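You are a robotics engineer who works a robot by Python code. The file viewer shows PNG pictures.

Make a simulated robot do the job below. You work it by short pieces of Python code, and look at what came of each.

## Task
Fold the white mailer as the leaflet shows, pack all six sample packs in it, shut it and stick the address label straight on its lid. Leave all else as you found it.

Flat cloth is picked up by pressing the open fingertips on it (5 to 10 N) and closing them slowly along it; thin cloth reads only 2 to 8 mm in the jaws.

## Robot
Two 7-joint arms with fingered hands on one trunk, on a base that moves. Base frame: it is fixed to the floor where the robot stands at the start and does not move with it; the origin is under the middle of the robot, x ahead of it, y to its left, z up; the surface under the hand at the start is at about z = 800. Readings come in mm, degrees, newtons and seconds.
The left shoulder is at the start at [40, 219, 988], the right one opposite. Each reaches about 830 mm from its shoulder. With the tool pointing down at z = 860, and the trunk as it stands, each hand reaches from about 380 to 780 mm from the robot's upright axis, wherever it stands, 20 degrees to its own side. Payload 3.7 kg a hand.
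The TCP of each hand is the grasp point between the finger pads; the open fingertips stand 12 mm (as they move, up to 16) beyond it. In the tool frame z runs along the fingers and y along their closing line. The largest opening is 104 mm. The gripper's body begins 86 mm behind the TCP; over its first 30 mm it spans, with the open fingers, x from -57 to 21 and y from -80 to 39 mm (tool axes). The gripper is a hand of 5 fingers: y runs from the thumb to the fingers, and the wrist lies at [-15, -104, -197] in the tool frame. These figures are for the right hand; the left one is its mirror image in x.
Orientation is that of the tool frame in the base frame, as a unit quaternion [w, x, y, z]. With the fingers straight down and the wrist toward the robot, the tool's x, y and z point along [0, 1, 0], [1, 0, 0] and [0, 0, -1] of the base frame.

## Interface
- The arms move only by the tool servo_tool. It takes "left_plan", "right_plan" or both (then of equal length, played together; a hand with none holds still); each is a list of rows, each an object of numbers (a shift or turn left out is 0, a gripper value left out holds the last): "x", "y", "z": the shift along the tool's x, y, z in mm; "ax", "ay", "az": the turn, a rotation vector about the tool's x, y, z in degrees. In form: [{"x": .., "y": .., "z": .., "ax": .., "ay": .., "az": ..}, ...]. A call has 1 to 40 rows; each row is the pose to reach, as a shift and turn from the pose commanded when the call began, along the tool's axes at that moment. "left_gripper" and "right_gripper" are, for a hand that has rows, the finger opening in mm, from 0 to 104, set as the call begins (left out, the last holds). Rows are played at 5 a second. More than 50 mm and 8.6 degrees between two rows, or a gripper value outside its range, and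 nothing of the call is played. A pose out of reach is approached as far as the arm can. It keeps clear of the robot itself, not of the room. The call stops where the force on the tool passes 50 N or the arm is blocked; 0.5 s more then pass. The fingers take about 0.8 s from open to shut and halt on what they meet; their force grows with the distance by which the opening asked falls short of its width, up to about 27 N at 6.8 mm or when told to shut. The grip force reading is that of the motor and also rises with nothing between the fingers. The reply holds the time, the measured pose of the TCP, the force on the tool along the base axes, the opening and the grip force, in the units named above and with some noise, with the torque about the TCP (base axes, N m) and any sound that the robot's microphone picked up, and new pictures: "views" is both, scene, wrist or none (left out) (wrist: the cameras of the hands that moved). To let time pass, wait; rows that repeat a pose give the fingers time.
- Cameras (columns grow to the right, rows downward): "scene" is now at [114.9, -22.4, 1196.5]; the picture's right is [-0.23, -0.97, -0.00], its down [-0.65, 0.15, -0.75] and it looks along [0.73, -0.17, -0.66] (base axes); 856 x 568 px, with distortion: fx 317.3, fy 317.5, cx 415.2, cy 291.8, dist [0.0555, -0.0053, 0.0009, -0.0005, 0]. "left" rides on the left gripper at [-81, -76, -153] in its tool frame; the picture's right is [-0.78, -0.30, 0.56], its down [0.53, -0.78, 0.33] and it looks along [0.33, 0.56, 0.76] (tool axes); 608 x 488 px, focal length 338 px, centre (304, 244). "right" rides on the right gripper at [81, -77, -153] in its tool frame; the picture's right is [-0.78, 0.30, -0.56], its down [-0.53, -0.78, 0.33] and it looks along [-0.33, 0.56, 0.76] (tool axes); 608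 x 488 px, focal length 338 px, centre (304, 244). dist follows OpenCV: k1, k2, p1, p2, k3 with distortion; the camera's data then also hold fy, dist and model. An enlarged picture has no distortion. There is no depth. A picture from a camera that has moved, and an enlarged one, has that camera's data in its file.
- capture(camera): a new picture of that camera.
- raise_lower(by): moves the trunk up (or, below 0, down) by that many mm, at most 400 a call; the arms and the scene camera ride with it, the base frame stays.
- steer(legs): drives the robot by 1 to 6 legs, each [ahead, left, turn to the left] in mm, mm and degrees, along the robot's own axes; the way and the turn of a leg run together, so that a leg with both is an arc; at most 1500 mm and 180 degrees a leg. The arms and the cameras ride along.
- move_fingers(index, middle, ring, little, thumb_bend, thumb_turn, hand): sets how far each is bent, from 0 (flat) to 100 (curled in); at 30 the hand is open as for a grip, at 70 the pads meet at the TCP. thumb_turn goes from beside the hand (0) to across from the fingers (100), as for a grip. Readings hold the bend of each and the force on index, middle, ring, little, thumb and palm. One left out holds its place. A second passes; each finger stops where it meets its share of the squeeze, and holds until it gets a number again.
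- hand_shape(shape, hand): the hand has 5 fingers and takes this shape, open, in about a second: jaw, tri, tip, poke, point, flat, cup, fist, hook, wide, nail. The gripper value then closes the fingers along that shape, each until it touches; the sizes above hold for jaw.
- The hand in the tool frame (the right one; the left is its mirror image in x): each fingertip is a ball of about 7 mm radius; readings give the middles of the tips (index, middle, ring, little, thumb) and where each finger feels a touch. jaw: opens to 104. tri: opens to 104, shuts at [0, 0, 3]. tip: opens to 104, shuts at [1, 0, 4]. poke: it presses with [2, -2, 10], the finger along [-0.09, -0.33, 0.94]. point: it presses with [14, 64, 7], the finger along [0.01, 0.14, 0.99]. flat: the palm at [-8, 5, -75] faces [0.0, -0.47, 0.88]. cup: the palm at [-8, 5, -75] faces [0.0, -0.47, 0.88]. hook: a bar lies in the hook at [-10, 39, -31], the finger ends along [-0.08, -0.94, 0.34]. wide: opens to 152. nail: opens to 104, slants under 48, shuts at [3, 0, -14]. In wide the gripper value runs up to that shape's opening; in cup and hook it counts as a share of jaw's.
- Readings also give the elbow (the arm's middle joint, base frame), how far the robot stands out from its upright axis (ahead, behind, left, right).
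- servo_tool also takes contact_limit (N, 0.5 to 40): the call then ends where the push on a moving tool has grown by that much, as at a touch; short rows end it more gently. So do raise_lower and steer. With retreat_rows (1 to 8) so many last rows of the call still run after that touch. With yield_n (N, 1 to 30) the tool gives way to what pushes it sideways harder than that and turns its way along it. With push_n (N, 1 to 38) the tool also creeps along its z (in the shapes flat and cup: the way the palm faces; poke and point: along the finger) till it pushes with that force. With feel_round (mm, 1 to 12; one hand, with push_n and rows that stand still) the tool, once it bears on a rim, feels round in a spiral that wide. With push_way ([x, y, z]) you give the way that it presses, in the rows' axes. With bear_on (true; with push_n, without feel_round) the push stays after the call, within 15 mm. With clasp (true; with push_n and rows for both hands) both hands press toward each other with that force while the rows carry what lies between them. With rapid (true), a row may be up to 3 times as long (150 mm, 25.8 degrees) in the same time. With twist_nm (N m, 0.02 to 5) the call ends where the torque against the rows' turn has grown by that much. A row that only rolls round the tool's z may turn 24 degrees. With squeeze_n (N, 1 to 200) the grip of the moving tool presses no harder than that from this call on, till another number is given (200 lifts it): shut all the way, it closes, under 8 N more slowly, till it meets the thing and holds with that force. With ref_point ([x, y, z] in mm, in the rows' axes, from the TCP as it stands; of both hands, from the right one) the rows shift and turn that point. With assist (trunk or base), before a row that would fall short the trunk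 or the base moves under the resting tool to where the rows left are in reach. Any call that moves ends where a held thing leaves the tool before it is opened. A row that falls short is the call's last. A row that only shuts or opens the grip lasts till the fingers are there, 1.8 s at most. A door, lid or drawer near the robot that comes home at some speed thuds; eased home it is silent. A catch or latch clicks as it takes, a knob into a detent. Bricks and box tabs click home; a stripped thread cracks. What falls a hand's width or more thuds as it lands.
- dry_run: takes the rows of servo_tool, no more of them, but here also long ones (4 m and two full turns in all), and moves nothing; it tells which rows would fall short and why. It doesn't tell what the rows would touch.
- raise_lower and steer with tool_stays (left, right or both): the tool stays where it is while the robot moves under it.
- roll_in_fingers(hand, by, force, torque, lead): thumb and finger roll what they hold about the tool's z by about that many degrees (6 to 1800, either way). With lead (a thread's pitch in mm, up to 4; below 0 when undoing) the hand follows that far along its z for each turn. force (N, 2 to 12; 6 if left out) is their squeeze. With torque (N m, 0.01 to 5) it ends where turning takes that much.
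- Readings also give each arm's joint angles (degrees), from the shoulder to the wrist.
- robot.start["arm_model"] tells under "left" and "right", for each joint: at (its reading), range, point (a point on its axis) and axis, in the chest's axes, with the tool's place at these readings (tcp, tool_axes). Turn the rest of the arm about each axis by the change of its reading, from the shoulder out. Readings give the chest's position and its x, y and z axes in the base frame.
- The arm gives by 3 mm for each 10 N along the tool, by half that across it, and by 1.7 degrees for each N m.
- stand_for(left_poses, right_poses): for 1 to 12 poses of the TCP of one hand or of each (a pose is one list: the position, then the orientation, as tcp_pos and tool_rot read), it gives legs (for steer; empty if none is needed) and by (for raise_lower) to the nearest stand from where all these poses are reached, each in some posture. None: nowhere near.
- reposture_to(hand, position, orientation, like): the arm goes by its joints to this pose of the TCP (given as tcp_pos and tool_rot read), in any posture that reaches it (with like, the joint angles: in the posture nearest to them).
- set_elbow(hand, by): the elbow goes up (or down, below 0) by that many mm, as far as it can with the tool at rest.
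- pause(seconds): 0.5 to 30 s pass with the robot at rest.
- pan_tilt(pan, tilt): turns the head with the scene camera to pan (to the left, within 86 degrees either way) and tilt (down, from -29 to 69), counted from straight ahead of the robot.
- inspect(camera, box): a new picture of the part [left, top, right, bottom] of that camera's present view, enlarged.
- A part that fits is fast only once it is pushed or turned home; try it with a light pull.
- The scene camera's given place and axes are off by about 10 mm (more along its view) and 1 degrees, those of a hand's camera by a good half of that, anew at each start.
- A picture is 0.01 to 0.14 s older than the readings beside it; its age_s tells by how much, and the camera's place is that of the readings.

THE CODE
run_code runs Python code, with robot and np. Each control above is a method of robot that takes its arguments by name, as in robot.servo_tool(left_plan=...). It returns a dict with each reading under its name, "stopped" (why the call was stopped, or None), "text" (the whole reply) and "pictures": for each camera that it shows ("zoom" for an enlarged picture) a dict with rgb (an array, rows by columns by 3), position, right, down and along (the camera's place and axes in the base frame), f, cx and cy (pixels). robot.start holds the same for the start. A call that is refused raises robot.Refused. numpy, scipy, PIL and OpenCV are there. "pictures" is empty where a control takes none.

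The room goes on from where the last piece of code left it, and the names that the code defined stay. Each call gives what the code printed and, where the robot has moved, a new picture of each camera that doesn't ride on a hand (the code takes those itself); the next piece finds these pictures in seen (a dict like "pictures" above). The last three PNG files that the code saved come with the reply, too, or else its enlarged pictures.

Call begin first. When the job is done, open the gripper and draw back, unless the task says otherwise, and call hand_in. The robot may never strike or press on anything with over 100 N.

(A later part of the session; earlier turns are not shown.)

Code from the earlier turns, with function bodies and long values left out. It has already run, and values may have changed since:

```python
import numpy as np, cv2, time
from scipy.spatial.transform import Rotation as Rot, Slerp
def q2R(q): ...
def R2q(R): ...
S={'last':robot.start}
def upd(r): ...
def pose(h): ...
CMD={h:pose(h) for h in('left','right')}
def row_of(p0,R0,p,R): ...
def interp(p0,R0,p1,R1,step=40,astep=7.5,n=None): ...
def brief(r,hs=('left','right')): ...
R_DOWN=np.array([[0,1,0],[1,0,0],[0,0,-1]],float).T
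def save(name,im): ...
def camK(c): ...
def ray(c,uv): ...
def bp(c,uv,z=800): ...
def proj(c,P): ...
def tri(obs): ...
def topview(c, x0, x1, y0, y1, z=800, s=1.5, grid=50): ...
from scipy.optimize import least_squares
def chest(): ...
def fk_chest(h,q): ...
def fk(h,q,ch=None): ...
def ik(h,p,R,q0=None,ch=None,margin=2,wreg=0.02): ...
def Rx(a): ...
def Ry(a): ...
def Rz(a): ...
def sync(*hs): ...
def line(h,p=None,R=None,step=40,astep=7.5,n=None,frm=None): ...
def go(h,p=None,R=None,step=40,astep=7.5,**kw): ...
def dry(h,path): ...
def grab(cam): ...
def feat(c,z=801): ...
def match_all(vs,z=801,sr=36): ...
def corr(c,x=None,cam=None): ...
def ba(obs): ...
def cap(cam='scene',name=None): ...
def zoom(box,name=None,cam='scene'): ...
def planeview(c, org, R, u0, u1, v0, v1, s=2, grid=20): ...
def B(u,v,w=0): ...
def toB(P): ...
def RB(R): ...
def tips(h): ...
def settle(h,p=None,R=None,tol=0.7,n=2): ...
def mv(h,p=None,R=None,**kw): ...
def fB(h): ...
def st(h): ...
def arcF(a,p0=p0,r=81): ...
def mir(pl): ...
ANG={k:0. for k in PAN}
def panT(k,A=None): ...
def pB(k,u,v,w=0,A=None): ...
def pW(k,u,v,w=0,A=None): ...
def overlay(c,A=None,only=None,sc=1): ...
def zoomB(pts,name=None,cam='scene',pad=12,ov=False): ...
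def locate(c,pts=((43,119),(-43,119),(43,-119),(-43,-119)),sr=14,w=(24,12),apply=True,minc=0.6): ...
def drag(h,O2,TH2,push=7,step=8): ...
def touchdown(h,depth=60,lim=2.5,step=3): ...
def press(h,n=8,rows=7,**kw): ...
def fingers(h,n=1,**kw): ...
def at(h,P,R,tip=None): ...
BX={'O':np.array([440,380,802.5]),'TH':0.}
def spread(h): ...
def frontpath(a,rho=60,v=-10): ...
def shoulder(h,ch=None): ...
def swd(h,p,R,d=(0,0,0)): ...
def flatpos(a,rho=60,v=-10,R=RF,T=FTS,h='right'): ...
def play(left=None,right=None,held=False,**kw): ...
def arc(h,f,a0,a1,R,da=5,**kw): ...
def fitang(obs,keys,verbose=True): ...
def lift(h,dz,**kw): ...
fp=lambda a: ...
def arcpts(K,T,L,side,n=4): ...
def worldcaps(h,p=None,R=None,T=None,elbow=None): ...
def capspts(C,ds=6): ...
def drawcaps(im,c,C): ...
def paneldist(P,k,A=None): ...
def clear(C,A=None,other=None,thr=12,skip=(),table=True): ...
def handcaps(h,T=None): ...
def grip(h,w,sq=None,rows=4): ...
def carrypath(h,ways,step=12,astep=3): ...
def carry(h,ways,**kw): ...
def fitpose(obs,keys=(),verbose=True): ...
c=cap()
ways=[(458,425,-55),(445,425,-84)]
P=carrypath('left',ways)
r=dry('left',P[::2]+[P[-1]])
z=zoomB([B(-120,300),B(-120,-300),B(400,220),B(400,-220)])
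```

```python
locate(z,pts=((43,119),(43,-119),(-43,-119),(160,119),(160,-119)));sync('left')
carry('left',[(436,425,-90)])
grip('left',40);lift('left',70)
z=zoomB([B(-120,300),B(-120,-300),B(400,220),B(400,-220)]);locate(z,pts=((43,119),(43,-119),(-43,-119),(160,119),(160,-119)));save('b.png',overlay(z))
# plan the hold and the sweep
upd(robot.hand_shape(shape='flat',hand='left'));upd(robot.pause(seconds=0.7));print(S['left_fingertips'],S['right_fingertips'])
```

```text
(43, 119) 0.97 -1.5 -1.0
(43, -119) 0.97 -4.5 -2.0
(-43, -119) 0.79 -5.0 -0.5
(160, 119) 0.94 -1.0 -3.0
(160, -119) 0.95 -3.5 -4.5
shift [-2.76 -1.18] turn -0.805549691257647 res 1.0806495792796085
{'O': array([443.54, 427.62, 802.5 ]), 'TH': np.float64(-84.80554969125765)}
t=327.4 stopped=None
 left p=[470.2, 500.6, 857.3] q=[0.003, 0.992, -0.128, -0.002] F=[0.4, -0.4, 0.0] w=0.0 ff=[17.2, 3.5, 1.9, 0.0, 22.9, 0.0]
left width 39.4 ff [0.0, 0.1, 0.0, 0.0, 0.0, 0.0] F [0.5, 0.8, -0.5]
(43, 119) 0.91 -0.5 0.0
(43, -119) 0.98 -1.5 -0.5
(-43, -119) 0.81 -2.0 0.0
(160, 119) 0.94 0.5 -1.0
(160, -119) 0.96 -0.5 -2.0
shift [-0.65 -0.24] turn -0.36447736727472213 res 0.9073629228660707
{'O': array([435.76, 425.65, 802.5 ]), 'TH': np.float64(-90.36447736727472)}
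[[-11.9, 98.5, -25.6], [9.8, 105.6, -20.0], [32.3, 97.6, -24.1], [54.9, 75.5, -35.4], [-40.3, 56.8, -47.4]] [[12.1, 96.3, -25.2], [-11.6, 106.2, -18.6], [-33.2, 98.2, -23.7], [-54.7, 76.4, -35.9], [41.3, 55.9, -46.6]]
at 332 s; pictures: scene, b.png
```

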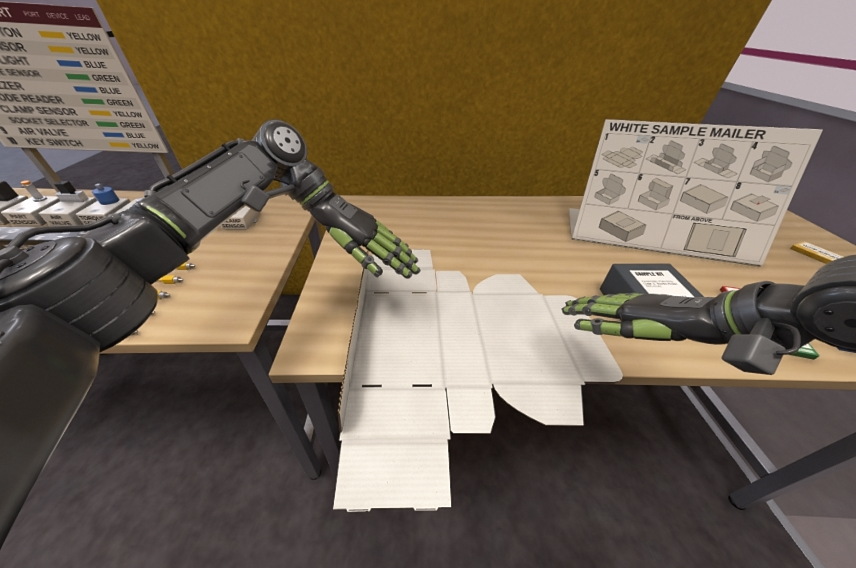

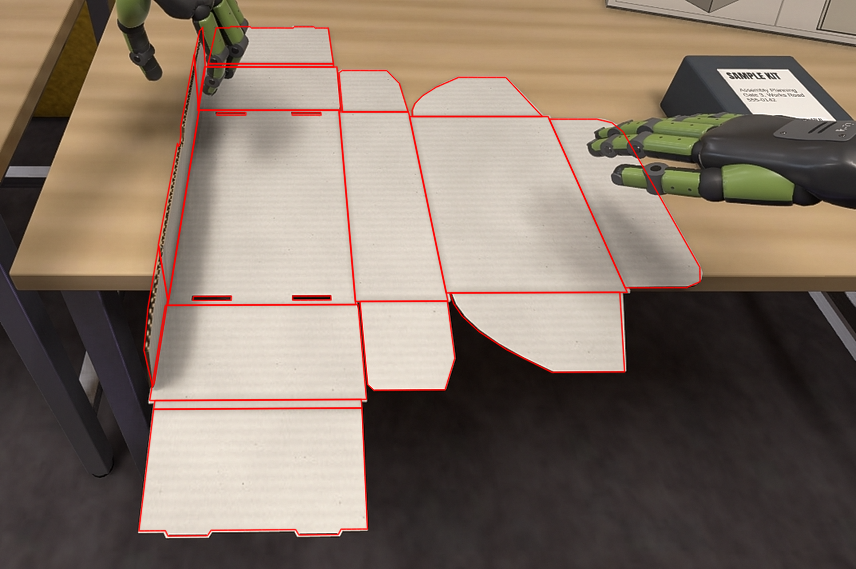

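```python
TL=np.array(S['left_fingertips']);TR=np.array(S['right_fingertips'])
RH=Ry(-17)@R_DOWN
pH=at('left',B(-20,-70,7),RH,TL[1])
CL=worldcaps('left',pH,RH,TL)
def ramp(a,xs,ys): return float(np.interp(a,xs,ys))
def Rk(a): return Rz(ramp(a,[0,60,134],[12,58,62]))@Ry(ramp(a,[0,40,90,134],[-36,-22,-5,5]))@R_DOWN
def pk(a,R=None):
    R=Rk(a) if R is None else R
    A=dict(ANG);A['K']=a;Rp,tp=panT('K',A);n=Rz(BX['TH'])@Rp[:,2]
    off=(TR[:4]-TR[1])@R.T;lead=(off@n).max()
    P=pW('K',80.5+64,ramp(a,[10,50],[-108,-80]),-9.3,A)
    return P-n*lead-R@TR[1]
q=None
for a in(-20,0,10,20,35,50,70,90,110,125,137):
    A=dict(ANG);A['K']=max(a,0);A['lid']=-7*np.cos(np.radians(a)) if a>0 else 0
    C=worldcaps('right',pk(a),Rk(a),TR)
    q,e1,e2=ik('right',pk(a),Rk(a),q)
    print(a,int(swd('right',pk(a),Rk(a))),q.round(),round(e1,1),'R',clear(C,A,other=CL,thr=6),'\n     L',clear(CL,A,thr=10,skip=('base','oR'),table=False))
print(swd('left',pH,RH));dry('left',[(pH+[0,0,130],RH),(pH,RH)]);
```

```text
-20 332 [ 27.  49. -96. 122. -55. -71. 103.] 0.0 R {} 
     L {('f3', 'F'): 8.7, ('f3tip', 'F'): 8.2, ('f3', 'eFR'): 8.8}
0 300 [ 29.  54. -95. 129. -52. -71. 100.] 0.0 R {('f0tip', 'K'): 0.8, ('f1', 'K'): 3.1, ('f1tip', 'K'): -0.0, ('f2tip', 'K'): 3.4, ('f2tip', 'lid'): 0.6, ('palm', 'eKR'): 4.2, ('f0', 'eKR'): -0.4, ('f0tip', 'eKR'): 0.5, ('f1', 'eKR'): -0.6, ('f1tip', 'eKR'): 0.9, ('f2', 'eKR'): 6.0, ('f2tip', 'eKR'): 5.2, ('f2', 'wR'): 0.0, ('f2tip', 'wR'): 0.8, ('f3', 'wR'): 2.2, ('f3tip', 'wR'): 3.5} 
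     L {('f3', 'F'): 8.7, ('f3tip', 'F'): 8.2, ('f3', 'eFR'): 8.8}
10 281 [ 33.  62. -96. 133. -47. -59. 100.] 0.0 R {('f0tip', 'K'): 1.5, ('f1', 'K'): 5.2, ('f1tip', 'K'): 3.4, ('f0', 'eKR'): -0.7, ('f0tip', 'eKR'): 0.0, ('f1', 'eKR'): 2.7, ('f1tip', 'eKR'): 4.3, ('th', 'eKR'): 2.9, ('thtip', 'eKR'): 1.0, ('f2', 'wR'): 4.9} 
     L {('f3', 'F'): 8.7, ('f3tip', 'F'): 8.2, ('f3', 'eFR'): 8.8}
20 275 [ 40.  70. -95. 134. -39. -45.  97.] 0.0 R {('f0tip', 'K'): 0.0, ('f0', 'eKR'): 0.4, ('f0tip', 'eKR'): -0.0, ('th', 'eKR'): 2.8, ('thtip', 'eKR'): -1.3, ('f1tip', 'table'): 4.4, ('f2tip', 'table'): 4.2} 
     L {('f3', 'F'): 8.7, ('f3tip', 'F'): 8.2, ('f3', 'eFR'): 8.8}
35 283 [ 57.  77. -99. 133. -17. -23.  82.] 0.0 R {('f0', 'K'): 5.7, ('f0tip', 'K'): -0.0, ('f0', 'eKR'): 3.5, ('f0tip', 'eKR'): 2.2, ('thtip', 'eKR'): 0.3} 
     L {('f3', 'F'): 8.7, ('f3tip', 'F'): 8.2, ('f3', 'eFR'): 8.8}
50 309 [ 107.   71. -142.  127.    1.   -8.   75.] 0.0 R {('f0tip', 'K'): -0.0} 
     L {('f3', 'F'): 8.7, ('f3tip', 'F'): 8.2, ('f3', 'eFR'): 8.8}
70 321 [ 106.   69. -130.  124.   90.  -18.  -12.] 0.0 R {('f0tip', 'K'): 0.0, ('f1tip', 'K'): 4.1} 
     L {('f3', 'F'): 8.7, ('f3tip', 'F'): 8.2, ('f3', 'eFR'): 8.8}
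90 316 [ 111.   63. -129.  125.   87.  -27.   -0.] 0.0 R {('f0tip', 'K'): 0.0, ('f1tip', 'K'): 2.8, ('f0tip', 'lid'): 5.4} 
     L {('f3', 'F'): 8.7, ('f3tip', 'F'): 8.2, ('f3', 'eFR'): 8.8}
110 320 [ 113.   56. -127.  124.   87.  -31.    7.] 0.0 R {('f0tip', 'K'): 0.0, ('f1tip', 'K'): 0.4, ('f0tip', 'lid'): 4.4} 
     L {('f3', 'F'): 8.7, ('f3tip', 'F'): 8.2, ('f3', 'eFR'): 8.8}
125 327 [ 113.   50. -126.  123.   88.  -34.   10.] 0.0 R {('f0tip', 'K'): 1.8, ('f1tip', 'K'): 0.0, ('f0tip', 'lid'): 5.4} 
     L {('f3', 'F'): 8.7, ('f3tip', 'F'): 8.2, ('f3', 'eFR'): 8.8}
137 333 [ 113.   46. -126.  122.   88.  -35.   12.] 0.0 R {('f0tip', 'K'): 3.6, ('f1tip', 'K'): 0.0} 
     L {('f3', 'F'): 8.7, ('f3tip', 'F'): 8.2, ('f3', 'eFR'): 8.8}
299.75487323817845
every row is in reach
left fingertips at the last pose, as now bent (base frame): [[357.0, 424.0, 813.0], [366.0, 446.0, 809.0], [356.0, 469.0, 811.0], [332.0, 491.0, 815.0], [311.0, 396.0, 821.0]]
at 332 s; pictures: scene
```

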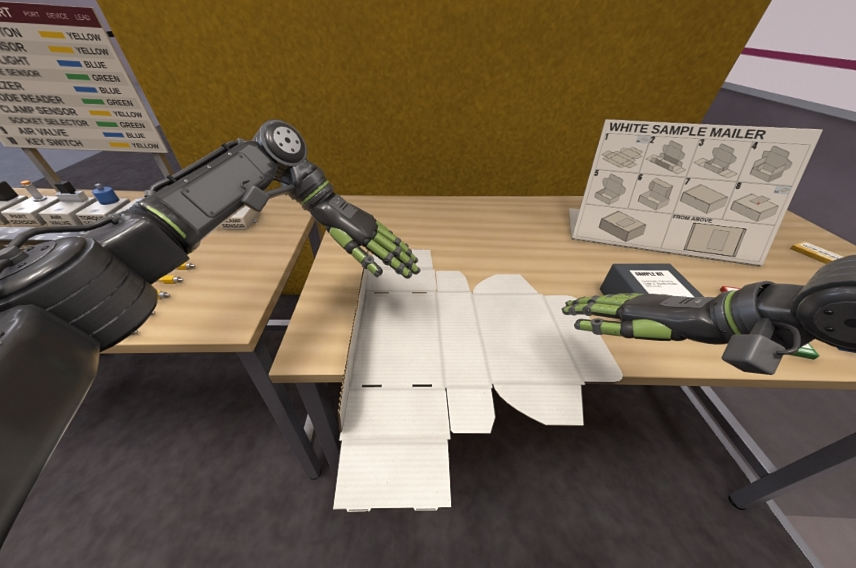

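```python
lift('left',30)
mv('left',pH+[30,0,150],RH);mv('left',pH+[0,0,15],RH)
touchdown('left',30);press('left',18,rows=9);print(toB(tips('left')))
p_out=pk(-22)+[-95,-120,0]
path=[(p_out+[0,0,90],Rz(25)@Ry(-20)@R_DOWN),(p_out,Rk(-22)),(pk(-22)+[0,0,-5],Rk(-22))]
for p,R in path: print(swd('right',p,R),clear(worldcaps('right',p,R,TR),thr=15))
dry('right',path+[(pk(a),Rk(a)) for a in range(-20,136,10)]);
```

```text
left at B [ -10.59 -136.33  108.7 ] q [84.3, 22.6, -89.7, 135.5, 32.8, -109.9, 102.6] elbow [234.7, 726.2, 1060.0] F [0.4, 0.6, 0.8] None
left at B [  -7.4  -165.71  -27.8 ] q [69.5, 20.5, -109.5, 130.7, 8.7, -106.4, 111.2] elbow [220.8, 720.8, 979.1] F [-0.3, -0.3, 0.4] None
  !! ["stopped in row 8 (left hand): the force on the tool changed by as much as was asked; the commanded pose now lies on the row's line, as far along as the tool got"]
left B [  -7.5 -167.8  -45.4] F [-0.1 -0.4  2.4] ff [0.1, 1.5, 0.8, 0.0, 0.0, 0.0] touch [None, [11.3, 104.6, -14.9], [32.0, 95.8, -17.5], None, None]
left B [  -8.3 -167.4  -54. ] F [-0.1  2.8 16.1] ff [5.9, 7.8, 2.2, 0.5, 0.0, 0.0] touch [[-12.2, 97.0, -23.4], [10.4, 106.9, -19.1], [32.9, 96.4, -22.9], [54.8, 73.9, -30.8], None]
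torque [0.05, -1.26, 0.08]
[[   3.2   -84.04    3.73]
 [ -20.39  -72.82    4.58]
 [ -43.12  -84.21    5.76]
 [ -64.64 -108.77    6.08]
 [  31.98 -129.8     9.72]]
213.3541759719235 {('f1tip', 'wR'): 13.1, ('f2tip', 'wR'): 14.7}
323.4643206586095 {}
345.3614227620295 {('f1tip', 'table'): 12.3}
right hand would fall short: row 1, 2 (row 1: joint 4 at its end (1 is at the shoulder); short by 98.0 mm and 9.0 degrees; another posture of the arm reaches the last pose; with assist the robot looks for a place from which the rows are in reach)
right fingertips at the last pose, as now bent (base frame): [[330.0, 383.0, 865.0], [354.0, 381.0, 859.0], [370.0, 364.0, 864.0], [379.0, 335.0, 878.0], [286.0, 363.0, 890.0]]
at 346 s; pictures: scene
```

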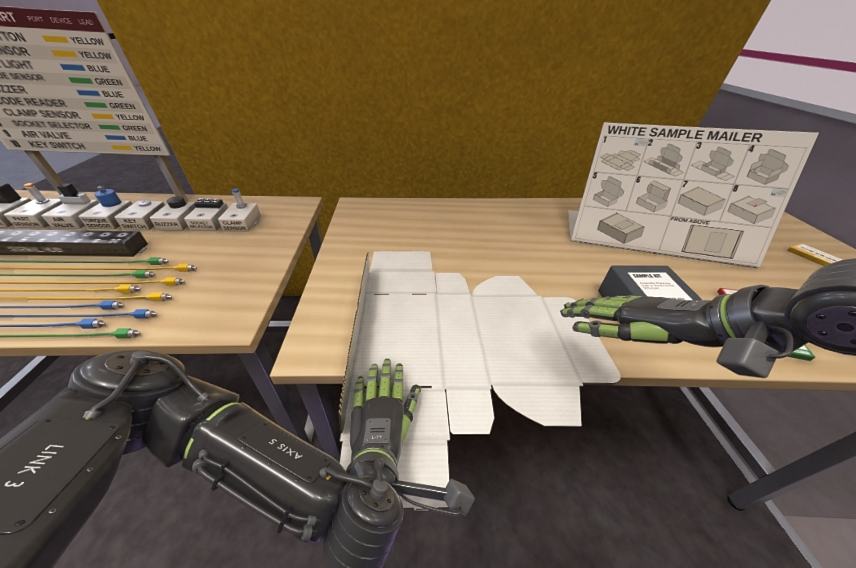

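```python
R1=Rz(15)@Ry(-20)@R_DOWN
path=[(at('right',[305,10,860],R1,TR[1]),R1),(at('right',[305,20,755],Rk(-22),TR[1]),Rk(-22)),(at('right',[305,200,760],Rk(-22),TR[1]),Rk(-22)),(pk(-22),Rk(-22))]
for p,R in path: print(swd('right',p,R),clear(worldcaps('right',p,R,TR),thr=15))
r=dry('right',path+[(pk(a),Rk(a)) for a in range(-20,136,10)])
if 'every row' in r['text']:
    for p,R in path: mv('right',p,R)
cap('left','a.png');
```

```text
305.934040644039 {}
401.2202297001212 {}
329.31522904535666 {}
340.74471532256774 {('f1tip', 'table'): 9.0, ('f2tip', 'table'): 13.4}
every row is in reach
right fingertips at the last pose, as now bent (base frame): [[330.0, 383.0, 865.0], [354.0, 381.0, 859.0], [370.0, 364.0, 864.0], [379.0, 335.0, 878.0], [286.0, 363.0, 890.0]]
right at B [ 430.67 -222.03    4.3 ] q [76.2, 117.2, -112.1, 128.2, 75.5, -2.2, -3.8] elbow [-190.5, -102.0, 1111.6] F [1.2, 0.1, 0.2] None
right at B [ 410.75 -202.95 -125.6 ] q [64.9, 81.5, -142.0, 105.5, 95.6, 59.8, -21.4] elbow [-16.6, -122.2, 1052.4] F [-0.1, -0.5, -0.4] None
right at B [ 233.36 -205.08 -120.1 ] q [44.7, 63.2, -121.7, 123.0, 117.8, 72.7, -56.7] elbow [37.4, -88.0, 968.4] F [-0.2, -0.8, -0.1] None
right at B [ 135.93 -185.6  -122.7 ] q [42.6, 45.3, -115.9, 120.5, 128.9, 80.4, -68.6] elbow [89.4, -26.0, 910.5] F [0.5, -1.5, -0.3] None
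at 359 s; pictures: scene, a.png
```

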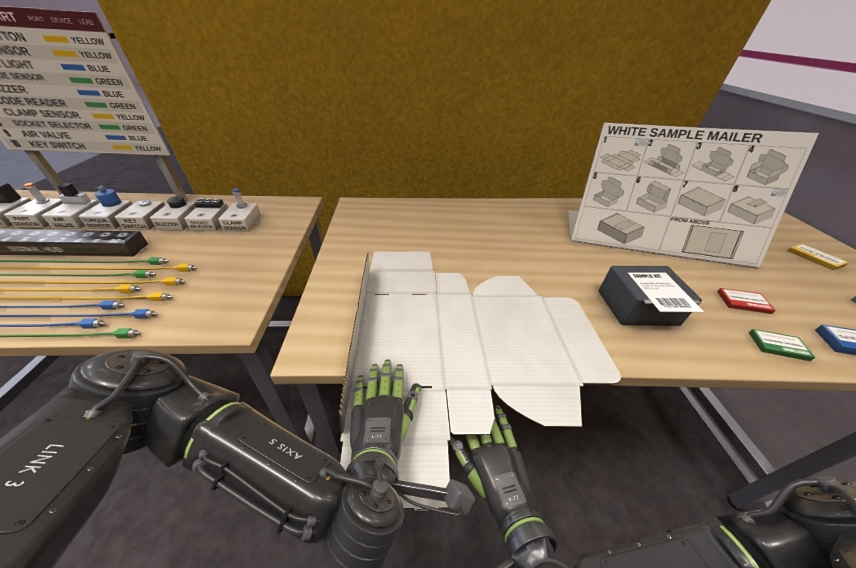

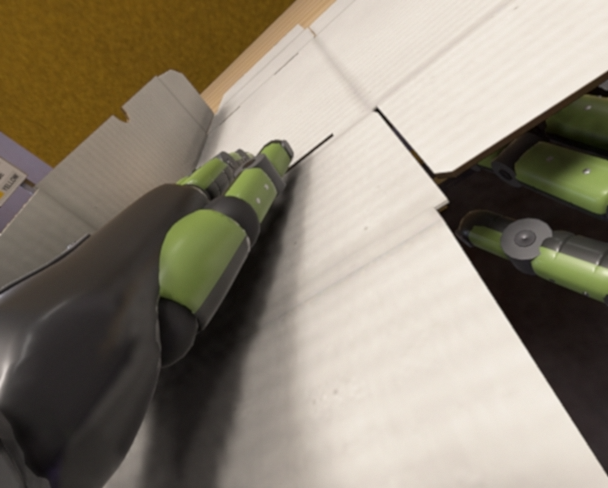

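```python
for a0,a1 in((-22,5),(5,30),(30,60)): arc('right',pk,a0,a1,Rk,da=4)
st('left');print(S['right_joint angles'])
ANG['K']=60
z=zoomB([B(-120,250),B(-120,-250),pW('tuck',396,110),pW('tuck',396,-110),B(300,-200)],'a.png',ov=True)
```

```text
5 meanF [ 0.01 -0.89 -2.83] ff [0.1, 3.2, 0.0, 0.0, 0.0, 0.1] None
30 meanF [-0.14 -1.56 -5.45] ff [0.2, 5.4, 0.0, 0.0, 0.0, 0.0] None
  !! ['right hand out of reach, approached as far as the arm can: row 7 (row 7: joint 3, 5 at its end (1 is at the shoulder); short by 8.0 mm and 3.0 degrees)']
60 meanF [ 3.51 -1.58 -4.7 ] ff [3.9, 2.4, 0.0, 0.0, 0.1, 0.0] None
left B [  -9.3 -165.7  -46.6] F [-1.3  5.7 17. ] ff [2.3, 13.1, 2.2, 0.0, 0.0, 0.0] touch [[-11.8, 93.8, -18.8], [11.0, 104.1, -15.5], [31.9, 94.4, -18.0], None, None]
[108.7, 67.0, -145.9, 125.3, 165.1, 6.5, -88.9]
at 366 s; pictures: scene, a.png
```

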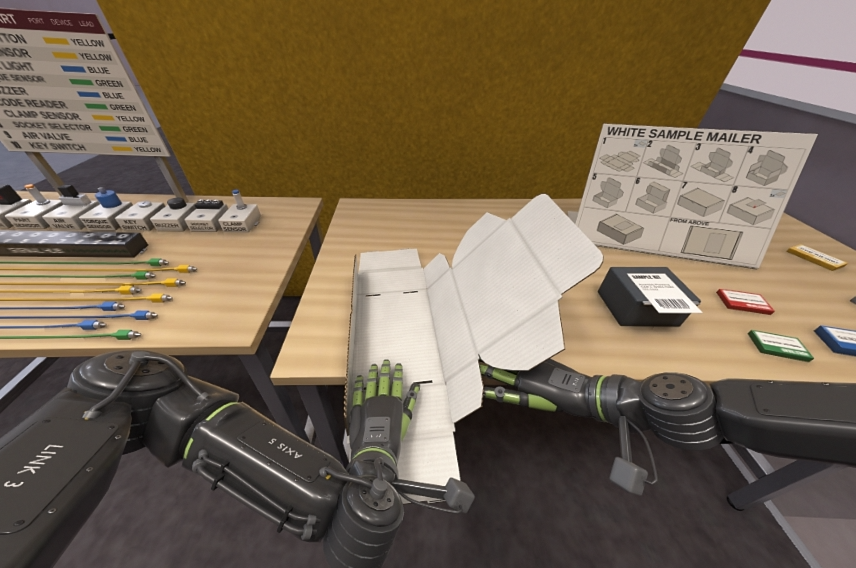

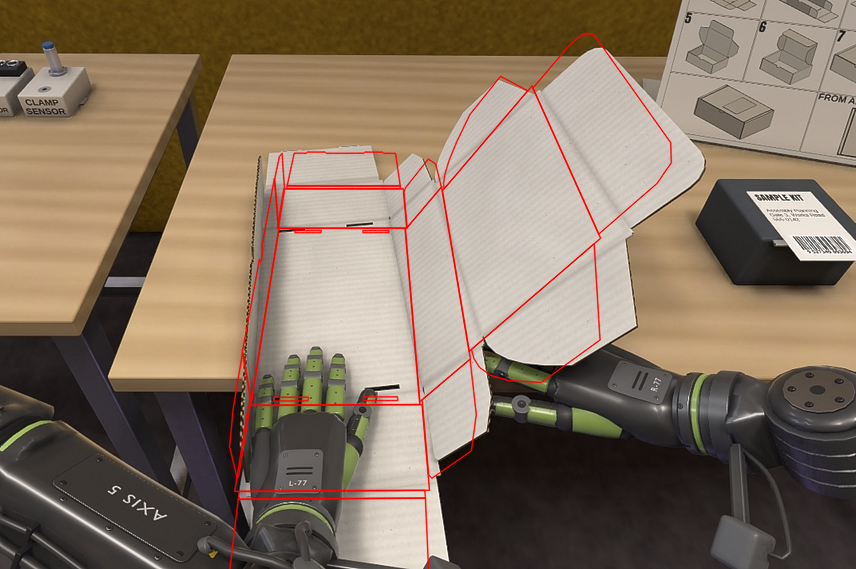

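```python
sync('right');print(toB(tips('right')),S['right_elbow'])
print(Rot.from_matrix(Rk(60).T@pose('right')[1]).as_rotvec(degrees=True),pose('right')[0]-pk(60))
dry('right',[(pk(a),Rk(a)) for a in range(60,136,5)]);
for dz in(-60,-120):
    pass
q=np.array(S['right_joint angles'])
for a in (60,70,80,90):
    for q0 in ([80,70,-110,125,30,-15,50],[106,69,-130,124,90,-18,-12],[60,60,-100,125,130,20,-60]):
        print(a,ik('right',pk(a),Rk(a),q0)[0].round())
```

```text
[[ 123.93 -106.94   37.78]
 [ 125.71  -79.73   42.85]
 [ 146.7   -68.5    39.32]
 [ 179.18  -66.13   44.4 ]
 [ 139.13 -155.21   48.15]] [69.0, -95.3, 1119.4]
[-2.47 -1.74  5.17] [ -5.81   5.68 -16.02]
right hand would fall short: row 1, 2, 3, 4, 5, 6, 7, 8, 9, 10, 11, 12, 13, 14, 15, 16 (row 1: joint 3, 5 at its end (1 is at the shoulder); short by 17.0 mm and 5.0 degrees; another posture of the arm reaches the last pose; with assist the robot looks for a place from which the rows are in reach)
right fingertips at the last pose, as now bent (base frame): [[328.0, 382.0, 864.0], [355.0, 386.0, 864.0], [369.0, 366.0, 865.0], [379.0, 337.0, 879.0], [286.0, 366.0, 891.0]]
60 [  79.   74. -104.  122.   91.  -20.  -21.]
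60 [ 100.   71. -129.  122.   96.  -12.  -22.]
60 [  77.   75. -102.  122.   91.  -21.  -21.]
70 [  85.   73. -106.  124.   86.  -25.  -12.]
70 [ 105.   69. -130.  124.   89.  -17.  -12.]
70 [ 79.  73. -99. 124.  86. -27. -13.]
80 [  89.   70. -107.  124.   84.  -30.   -6.]
80 [ 108.   66. -129.  124.   87.  -22.   -5.]
80 [ 82.  70. -99. 124.  83. -33.  -7.]
90 [  91.   67. -106.  125.   83.  -36.   -2.]
90 [ 110.   62. -128.  125.   86.  -26.    0.]
90 [ 86.  67. -99. 125.  82. -38.  -2.]
at 366 s; pictures: scene
```

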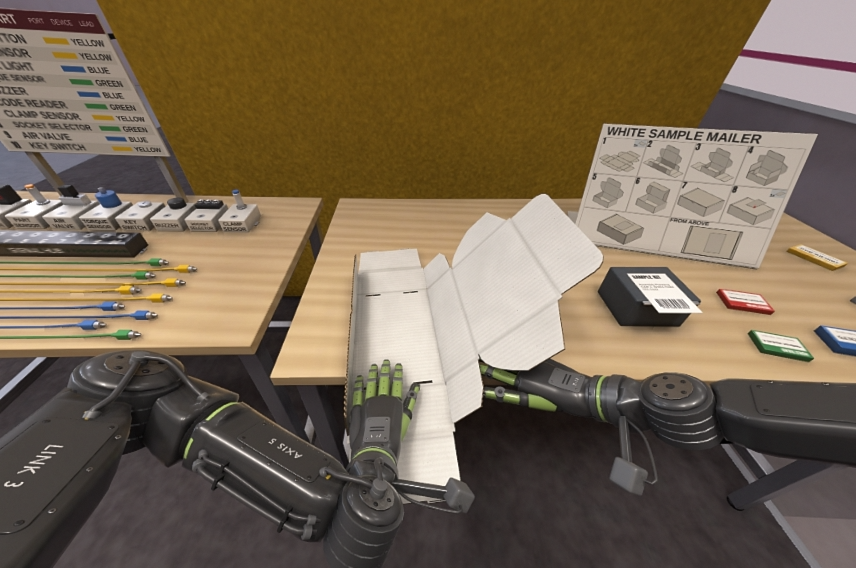

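```python
q0=np.array(S['right_joint angles']);q1=ik('right',pk(56),Rk(60),[100,71,-129,122,96,-12,-22])[0]
for t in np.linspace(0,1,6):
    p,R,_=fk('right',q0+(q1-q0)*t);print(toB(p+R@TR[1]).round(),end=' ')
try:
    r=upd(robot.reposture_to(hand='right',position=pk(56).tolist(),orientation=R2q(Rk(60)),like=q1.tolist()));brief(r);print(S['right_joint angles'])
except robot.Refused as e: print(e)
sync('right')
dry('right',[(pk(a),Rk(a)) for a in range(60,136,5)]);
```

```text
[127. -81.  38.] [116. -85.  52.] [110. -90.  58.] [109. -93.  57.] [113. -91.  51.] [124. -83.  43.] t=368.7 stopped=None
 left p=[267.2, 435.0, 752.4] q=[0.126, 0.694, 0.699, 0.12] F=[-0.2, 1.4, 17.4] w=96.0 ff=[1.0, 15.2, 1.2, 0.0, 0.0, 0.0]
 right p=[290.0, 225.4, 799.1] q=[0.037, 0.273, 0.953, 0.129] F=[-0.2, -2.3, -1.9] w=0.0 ff=[2.1, 0.0, 0.0, 0.0, 0.1, 0.0]
[101.2, 72.3, -129.0, 123.5, 94.8, -13.0, -21.1]
every row is in reach
right fingertips at the last pose, as now bent (base frame): [[330.0, 387.0, 860.0], [354.0, 385.0, 855.0], [371.0, 368.0, 860.0], [381.0, 339.0, 874.0], [287.0, 368.0, 887.0]]
at 369 s; pictures: scene
```

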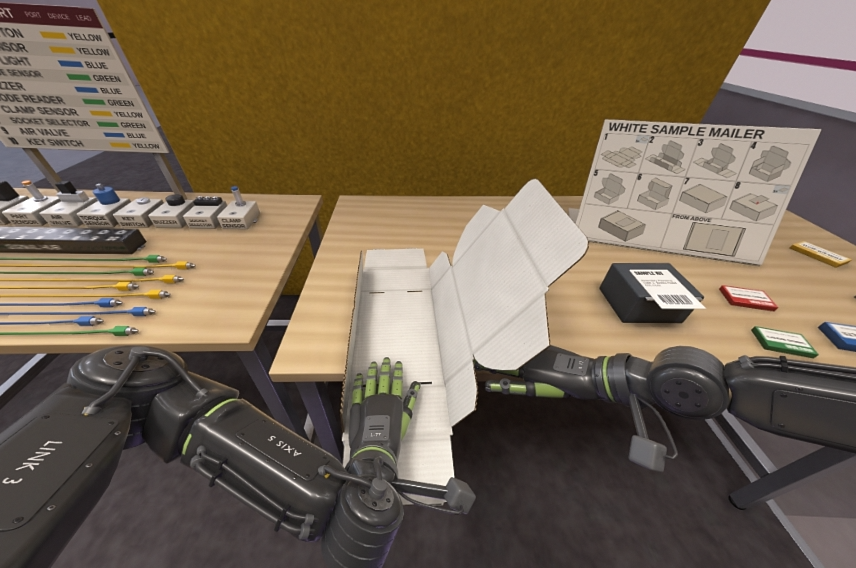

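```python
z=zoomB([B(-100,300),B(-100,-220),B(170,300),B(170,-220)])
locate(z,pts=((43,119),(-43,119),(43,-119),(75,292),(-70,292)),sr=18,w=(20,10));ANG['K']=57;save('a.png',overlay(z))
```

```text
(43, 119) 0.93 -10.5 2.5
(-43, 119) 0.8 -11.0 -1.5
(43, -119) 0.74 0.0 2.5
(75, 292) 0.73 -18.0 4.5
(-70, 292) 0.98 -18.0 -2.0
shift [-5.35  0.91] turn 2.5047117255994467 res 0.5865618602863378
{'O': array([436.71, 430.99, 802.5 ]), 'TH': np.float64(-87.85976564167527)}
at 369 s; pictures: a.png
```

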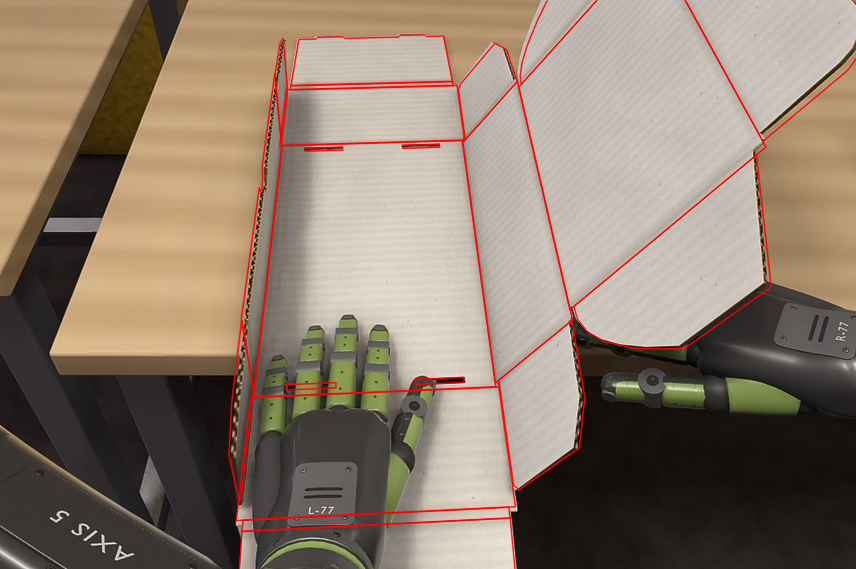

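```python
def pk(a,R=None):
    R=Rk(a) if R is None else R
    A=dict(ANG);A['K']=a;Rp,tp=panT('K',A);n=Rz(BX['TH'])@Rp[:,2]
    off=(TR[:4]-TR[1])@R.T;lead=(off@n).max()
    P=pW('K',80.5+63,ramp(a,[56,80,110],[-80,-52,-62]),-9.3,A)
    return P-n*lead-R@TR[1]
for a0,a1 in((56,85),(85,110)): arc('right',pk,a0,a1,Rk,da=3)
st('left');print(toB(tips('left')))
ANG['K']=110
z=zoomB([B(-120,250),B(-120,-220),pW('tuck',396,110),pW('tuck',396,-110),B(200,-200)],'a.png',ov=True)
for a in(125,137):
    A=dict(ANG);A['K']=a;A['lid']=6;print(clear(worldcaps('left'),A,thr=15,skip=('base','oR'),table=False))
```

```text
85 meanF [ 3.4  -0.87 -1.58] ff [3.6, 0.0, 0.0, 0.0, 0.0, 0.1] None
110 meanF [3.06 0.4  0.38] ff [2.7, 0.0, 0.0, 0.0, 0.0, 0.1] None
left B [ -10.7 -169.1  -51.3] F [-1.4 -0.5 17.9] ff [1.0, 15.0, 1.7, 0.0, 0.1, 0.1] touch [[-12.1, 95.0, -19.1], [10.1, 104.5, -15.9], [33.7, 96.1, -19.2], None, None]
[[   3.49  -87.04    6.55]
 [ -19.07  -76.61    3.76]
 [ -42.53  -84.34    5.14]
 [ -64.27 -109.64    7.74]
 [  31.08 -133.84   12.76]]
{('f3', 'F'): 9.1, ('f3tip', 'F'): 9.0, ('palm', 'eFR'): 9.6, ('f3', 'eFR'): 8.7, ('f3tip', 'eFR'): 10.2, ('th', 'sR'): 7.0, ('th', 'iR'): 8.0}
{('f3', 'F'): 9.1, ('f3tip', 'F'): 9.0, ('palm', 'eFR'): 9.6, ('f3', 'eFR'): 8.7, ('f3tip', 'eFR'): 10.2, ('th', 'sR'): 7.0, ('th', 'iR'): 8.0}
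at 375 s; pictures: scene, a.png
```

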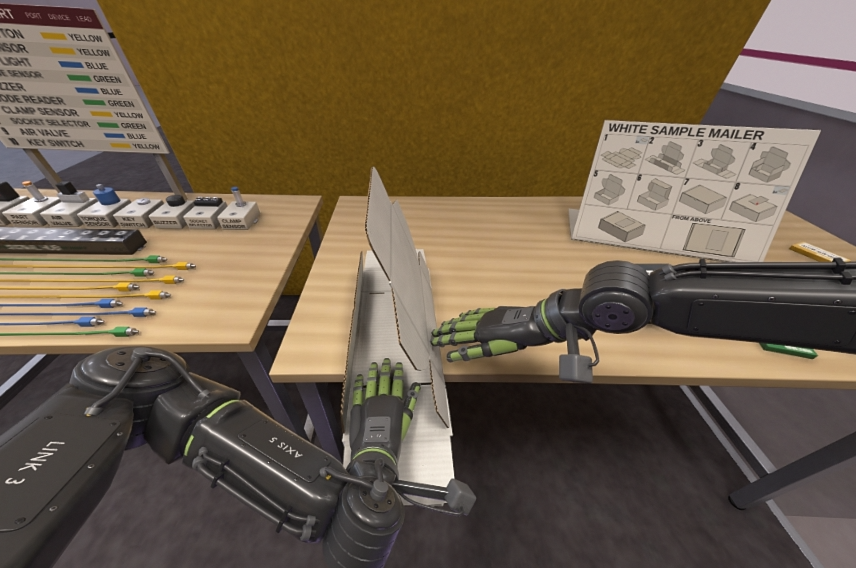

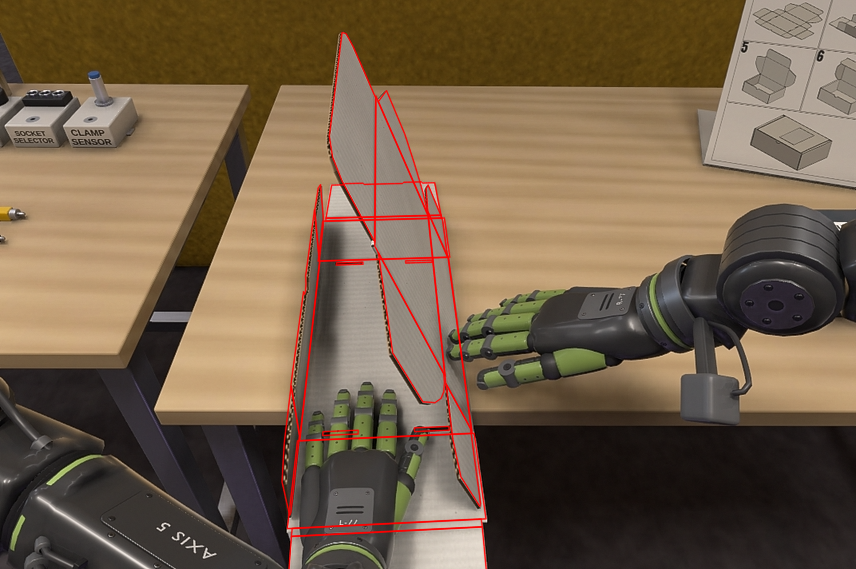

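```python
arc('right',pk,110,132,Rk,da=3)
ANG['K']=132
z=zoomB([B(-120,250),B(-120,-220),pW('tuck',396,110),pW('tuck',396,-110),B(200,-200)],'a.png',ov=True)
arc('right',pk,132,72,Rk,da=3);upd(robot.pause(seconds=1))
ANG['K']=90
z=zoomB([B(-120,250),B(-120,-220),pW('tuck',396,110),pW('tuck',396,-110),B(200,-200)],'b.png',ov=True)
```

```text
132 meanF [ 3.28 -0.93  1.38] ff [0.0, 3.1, 0.1, 0.0, 0.0, 0.1] None
72 meanF [ 0.19 -0.28  0.26] ff [0.1, 0.0, 0.0, 0.1, 0.0, 0.1] None
at 383 s; pictures: scene, a.png, b.png
```

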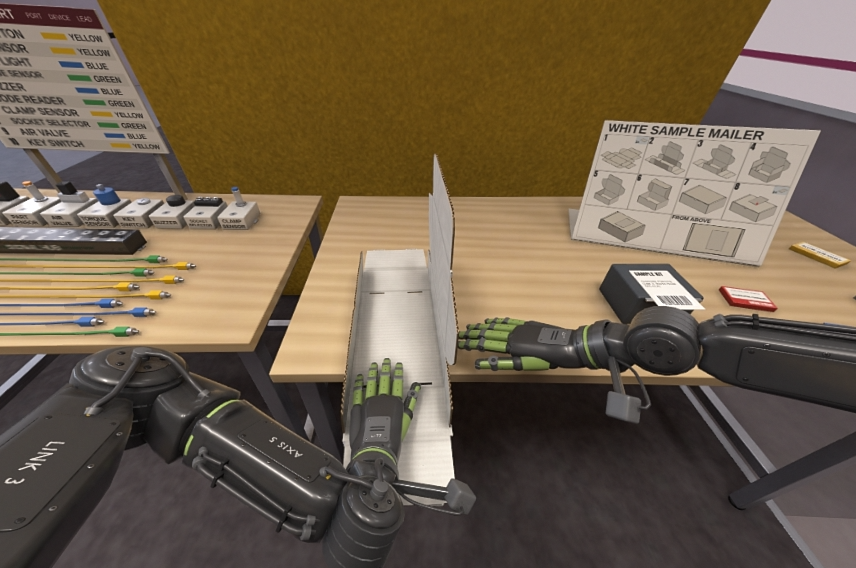

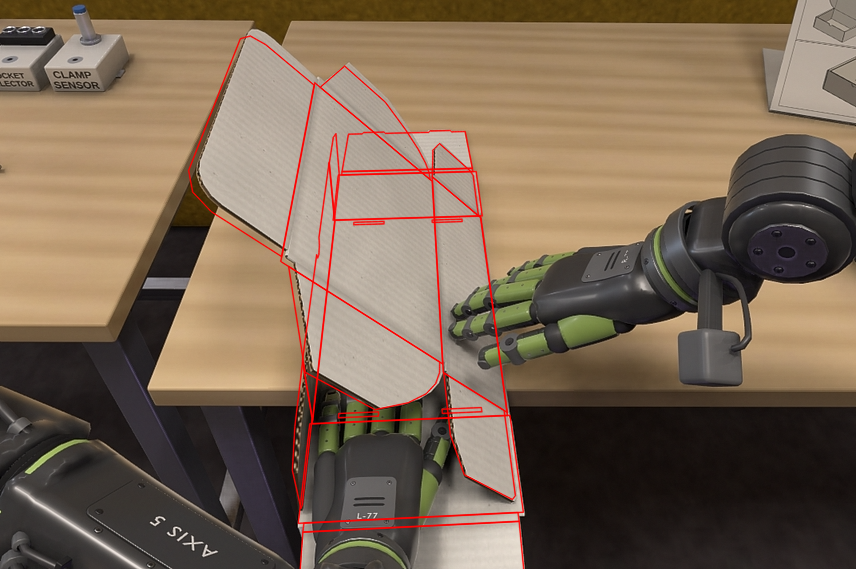

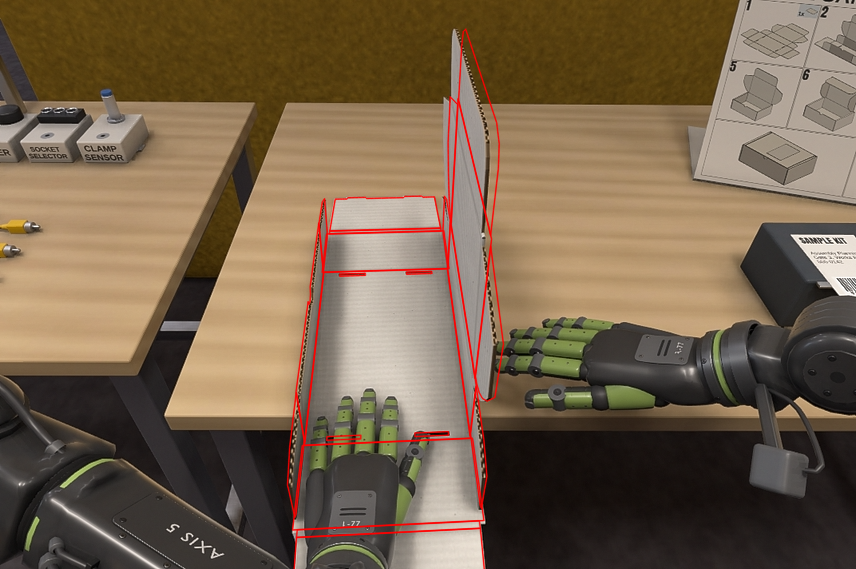

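```python
ANG['K']=91.5
sync();go('right',CMD['right'][0]+[-60,-130,70],quiet=True)
mv('right',[250,20,930],Rz(30)@R_DOWN)
lift('left',25);go('left',CMD['left'][0]+[0,10,130],quiet=True)
mv('left',[380,560,990],Rz(-45)@R_DOWN)
upd(robot.hand_shape(shape='jaw',hand='left'))
z=zoomB([B(-100,300),B(-100,-300),B(100,300),B(100,-300)])
locate(z,pts=((43,119),(-43,119),(43,-119),(-43,-119)),sr=12,w=(20,10));save('a.png',overlay(z))
RP=RB(R_DOWN)
mv('left',B(-79,32,135),RP,left_gripper=50)
mv('left',B(-79,32,55),RP)
ways=[(480,420,-75),(470,390,-35),(425,385,0)]
P=carrypath('left',ways);r=dry('left',P[::2]+[P[-1]])
```

```text
right at B [ 404.33 -201.85  128.4 ] q [110.5, 101.7, -97.1, 121.7, 99.5, -66.6, -10.1] elbow [-105.8, -125.9, 1059.0] F [-0.8, 0.3, -0.7] None
left at B [-130.56  -52.27  187.9 ] q [100.1, 53.5, -82.2, 107.6, 93.7, -66.8, 11.6] elbow [137.9, 869.1, 1117.2] F [-1.4, -0.4, -0.4] None
(43, 119) 0.94 -2.5 -6.0
(-43, 119) 0.83 -2.5 -7.0
(43, -119) 0.93 1.0 -6.5
(-43, -119) 0.89 0.5 -7.5
shift [-0.88 -6.75] turn 0.7672545218872054 res 0.3364703492007095
{'O': array([429.93, 431.61, 802.5 ]), 'TH': np.float64(-87.09251111978806)}
left at B [-78.5   33.39 134.  ] q [89.1, 30.5, -76.6, 67.0, 112.8, -77.6, -50.9] elbow [222.6, 769.8, 1074.9] F [0.1, -0.1, -0.1] None
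left at B [-80.99  31.72  55.  ] q [82.3, 31.6, -79.9, 68.1, 111.6, -70.7, -55.6] elbow [218.5, 778.4, 1043.9] F [-0.2, 0.5, 0.3] None
every row is in reach
left fingertips at the last pose, as now bent (base frame): [[376.0, 413.0, 854.0], [376.0, 430.0, 854.0], [377.0, 446.0, 858.0], [379.0, 461.0, 870.0], [311.0, 419.0, 856.0]]
at 402 s; pictures: scene, a.png
```

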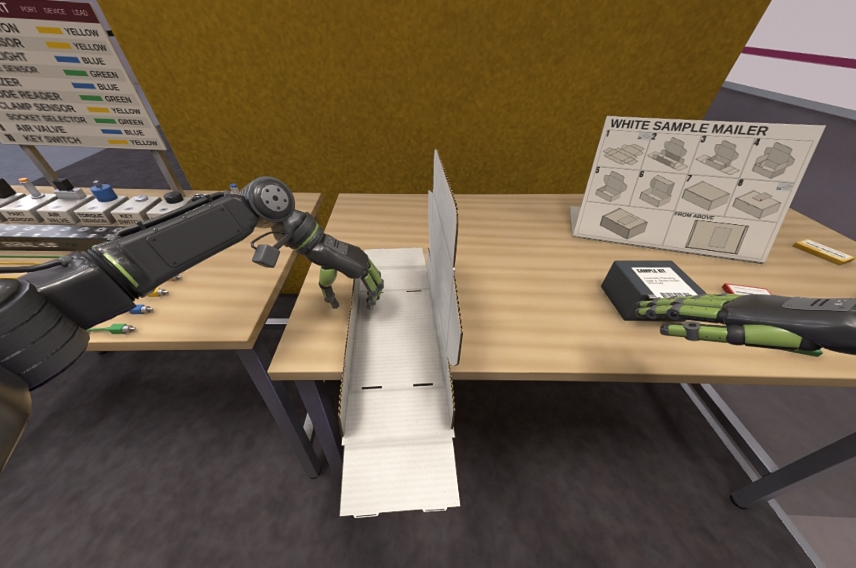

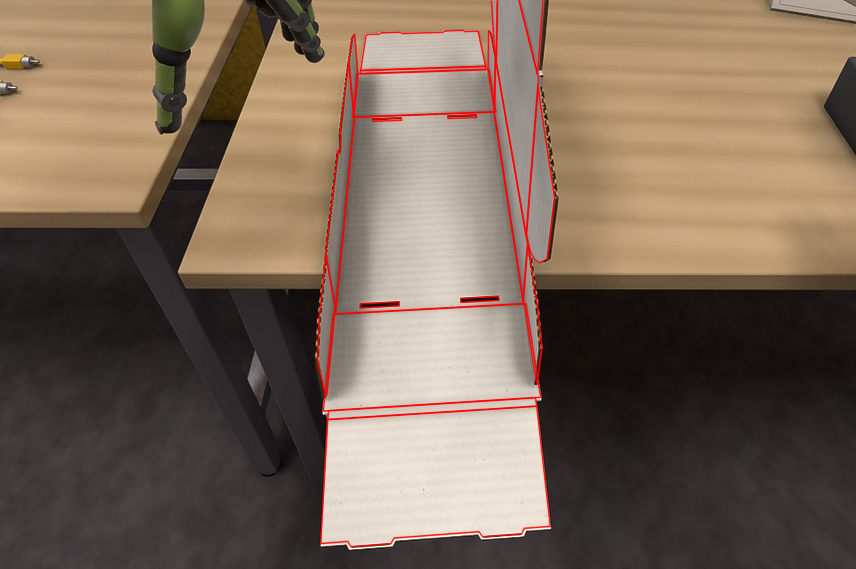

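```python
sync('left');grip('left',0,sq=24)
carry('left',ways)
z=zoomB([B(-120,300),B(-120,-300),B(100,200,320),B(100,-200,320),B(80,-300)],'a.png',ov=True)
```

```text
left width 0.0 ff [12.3, 5.8, 2.1, 0.0, 20.3, 0.1] F [-0.4, 0.2, 0.7]
t=410.9 stopped=None
 left p=[343.1, 415.7, 859.4] q=[0.002, 0.705, 0.709, -0.003] F=[-0.2, -0.4, 0.3] w=0.0 ff=[14.0, 5.5, 3.6, 0.0, 23.2, 0.0]
at 411 s; pictures: scene, a.png
```

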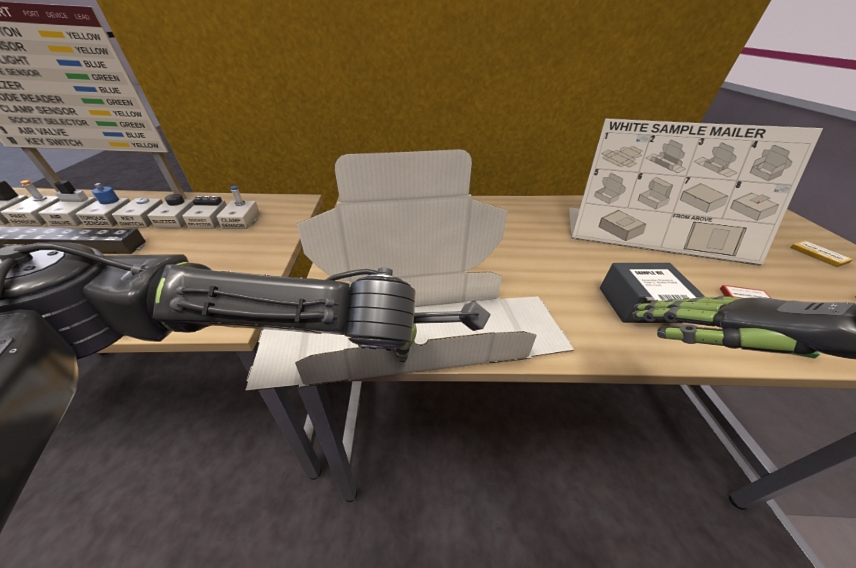

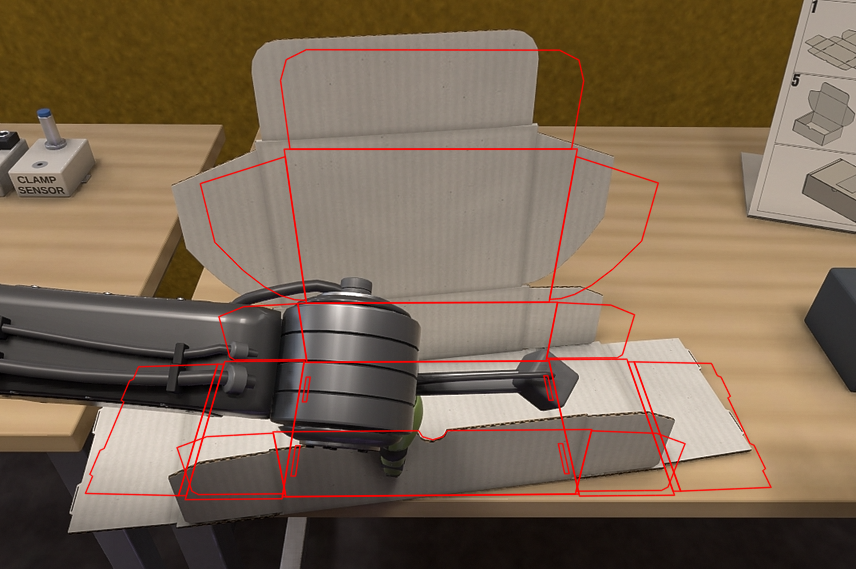

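```python
fitpose([(z,'iR',(-75.5,-292),(750,450)),(z,'iR',(75.5,-292),(681,339)),(z,'iL',(-75.5,292),(68,531)),(z,'F',(-162,-11),(450,424))])
sync('left');carry('left',[(435,375,-1)])
grip('left',45);lift('left',110)
mv('left',[400,560,1000],Rz(-60)@R_DOWN,left_gripper=90)
z=zoomB([B(-120,300),B(-120,-300),B(100,200,320),B(100,-200,320),B(80,-300)])
locate(z,pts=((43,119),(43,-119),(70,-288),(-70,-288),(-70,288)),sr=20,w=(20,10));save('a.png',overlay(z))
```

```text
{'O': array([426.02, 394.58, 802.5 ]), 'TH': np.float64(7.368216933392748)} {} res [ 0.5  0.4 -2.1 -0.9  4.2 -0.3 -3.   3. ]
t=411.9 stopped=None
 left p=[357.0, 410.4, 858.8] q=[-0.002, 0.756, 0.654, -0.003] F=[-0.2, -0.4, 0.1] w=0.0 ff=[15.0, 4.4, 1.0, 0.0, 20.3, 0.0]
left width 44.3 ff [0.0, 0.0, 0.1, 0.0, 0.0, 0.1] F [0.0, 0.3, 0.8]
left at B [-39.22 184.34 196.9 ] q [92.1, 48.8, -71.3, 96.5, 100.8, -73.5, -11.1] elbow [163.4, 853.5, 1096.4] F [0.2, 0.2, 0.4] None
(43, 119) 0.74 -13.5 18.0
(43, -119) 0.76 18.5 20.0
(70, -288) 0.65 20.0 20.0
(-70, -288) 0.8 -19.5 10.0
(-70, 288) 0.58 -19.0 7.0
shift [-3.19 16.24] turn 1.822853161876088 res 25.501860232044052
{'O': array([432.09, 391.3 , 802.5 ]), 'TH': np.float64(0.8228531618760879)}
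at 419 s; pictures: scene, a.png
```

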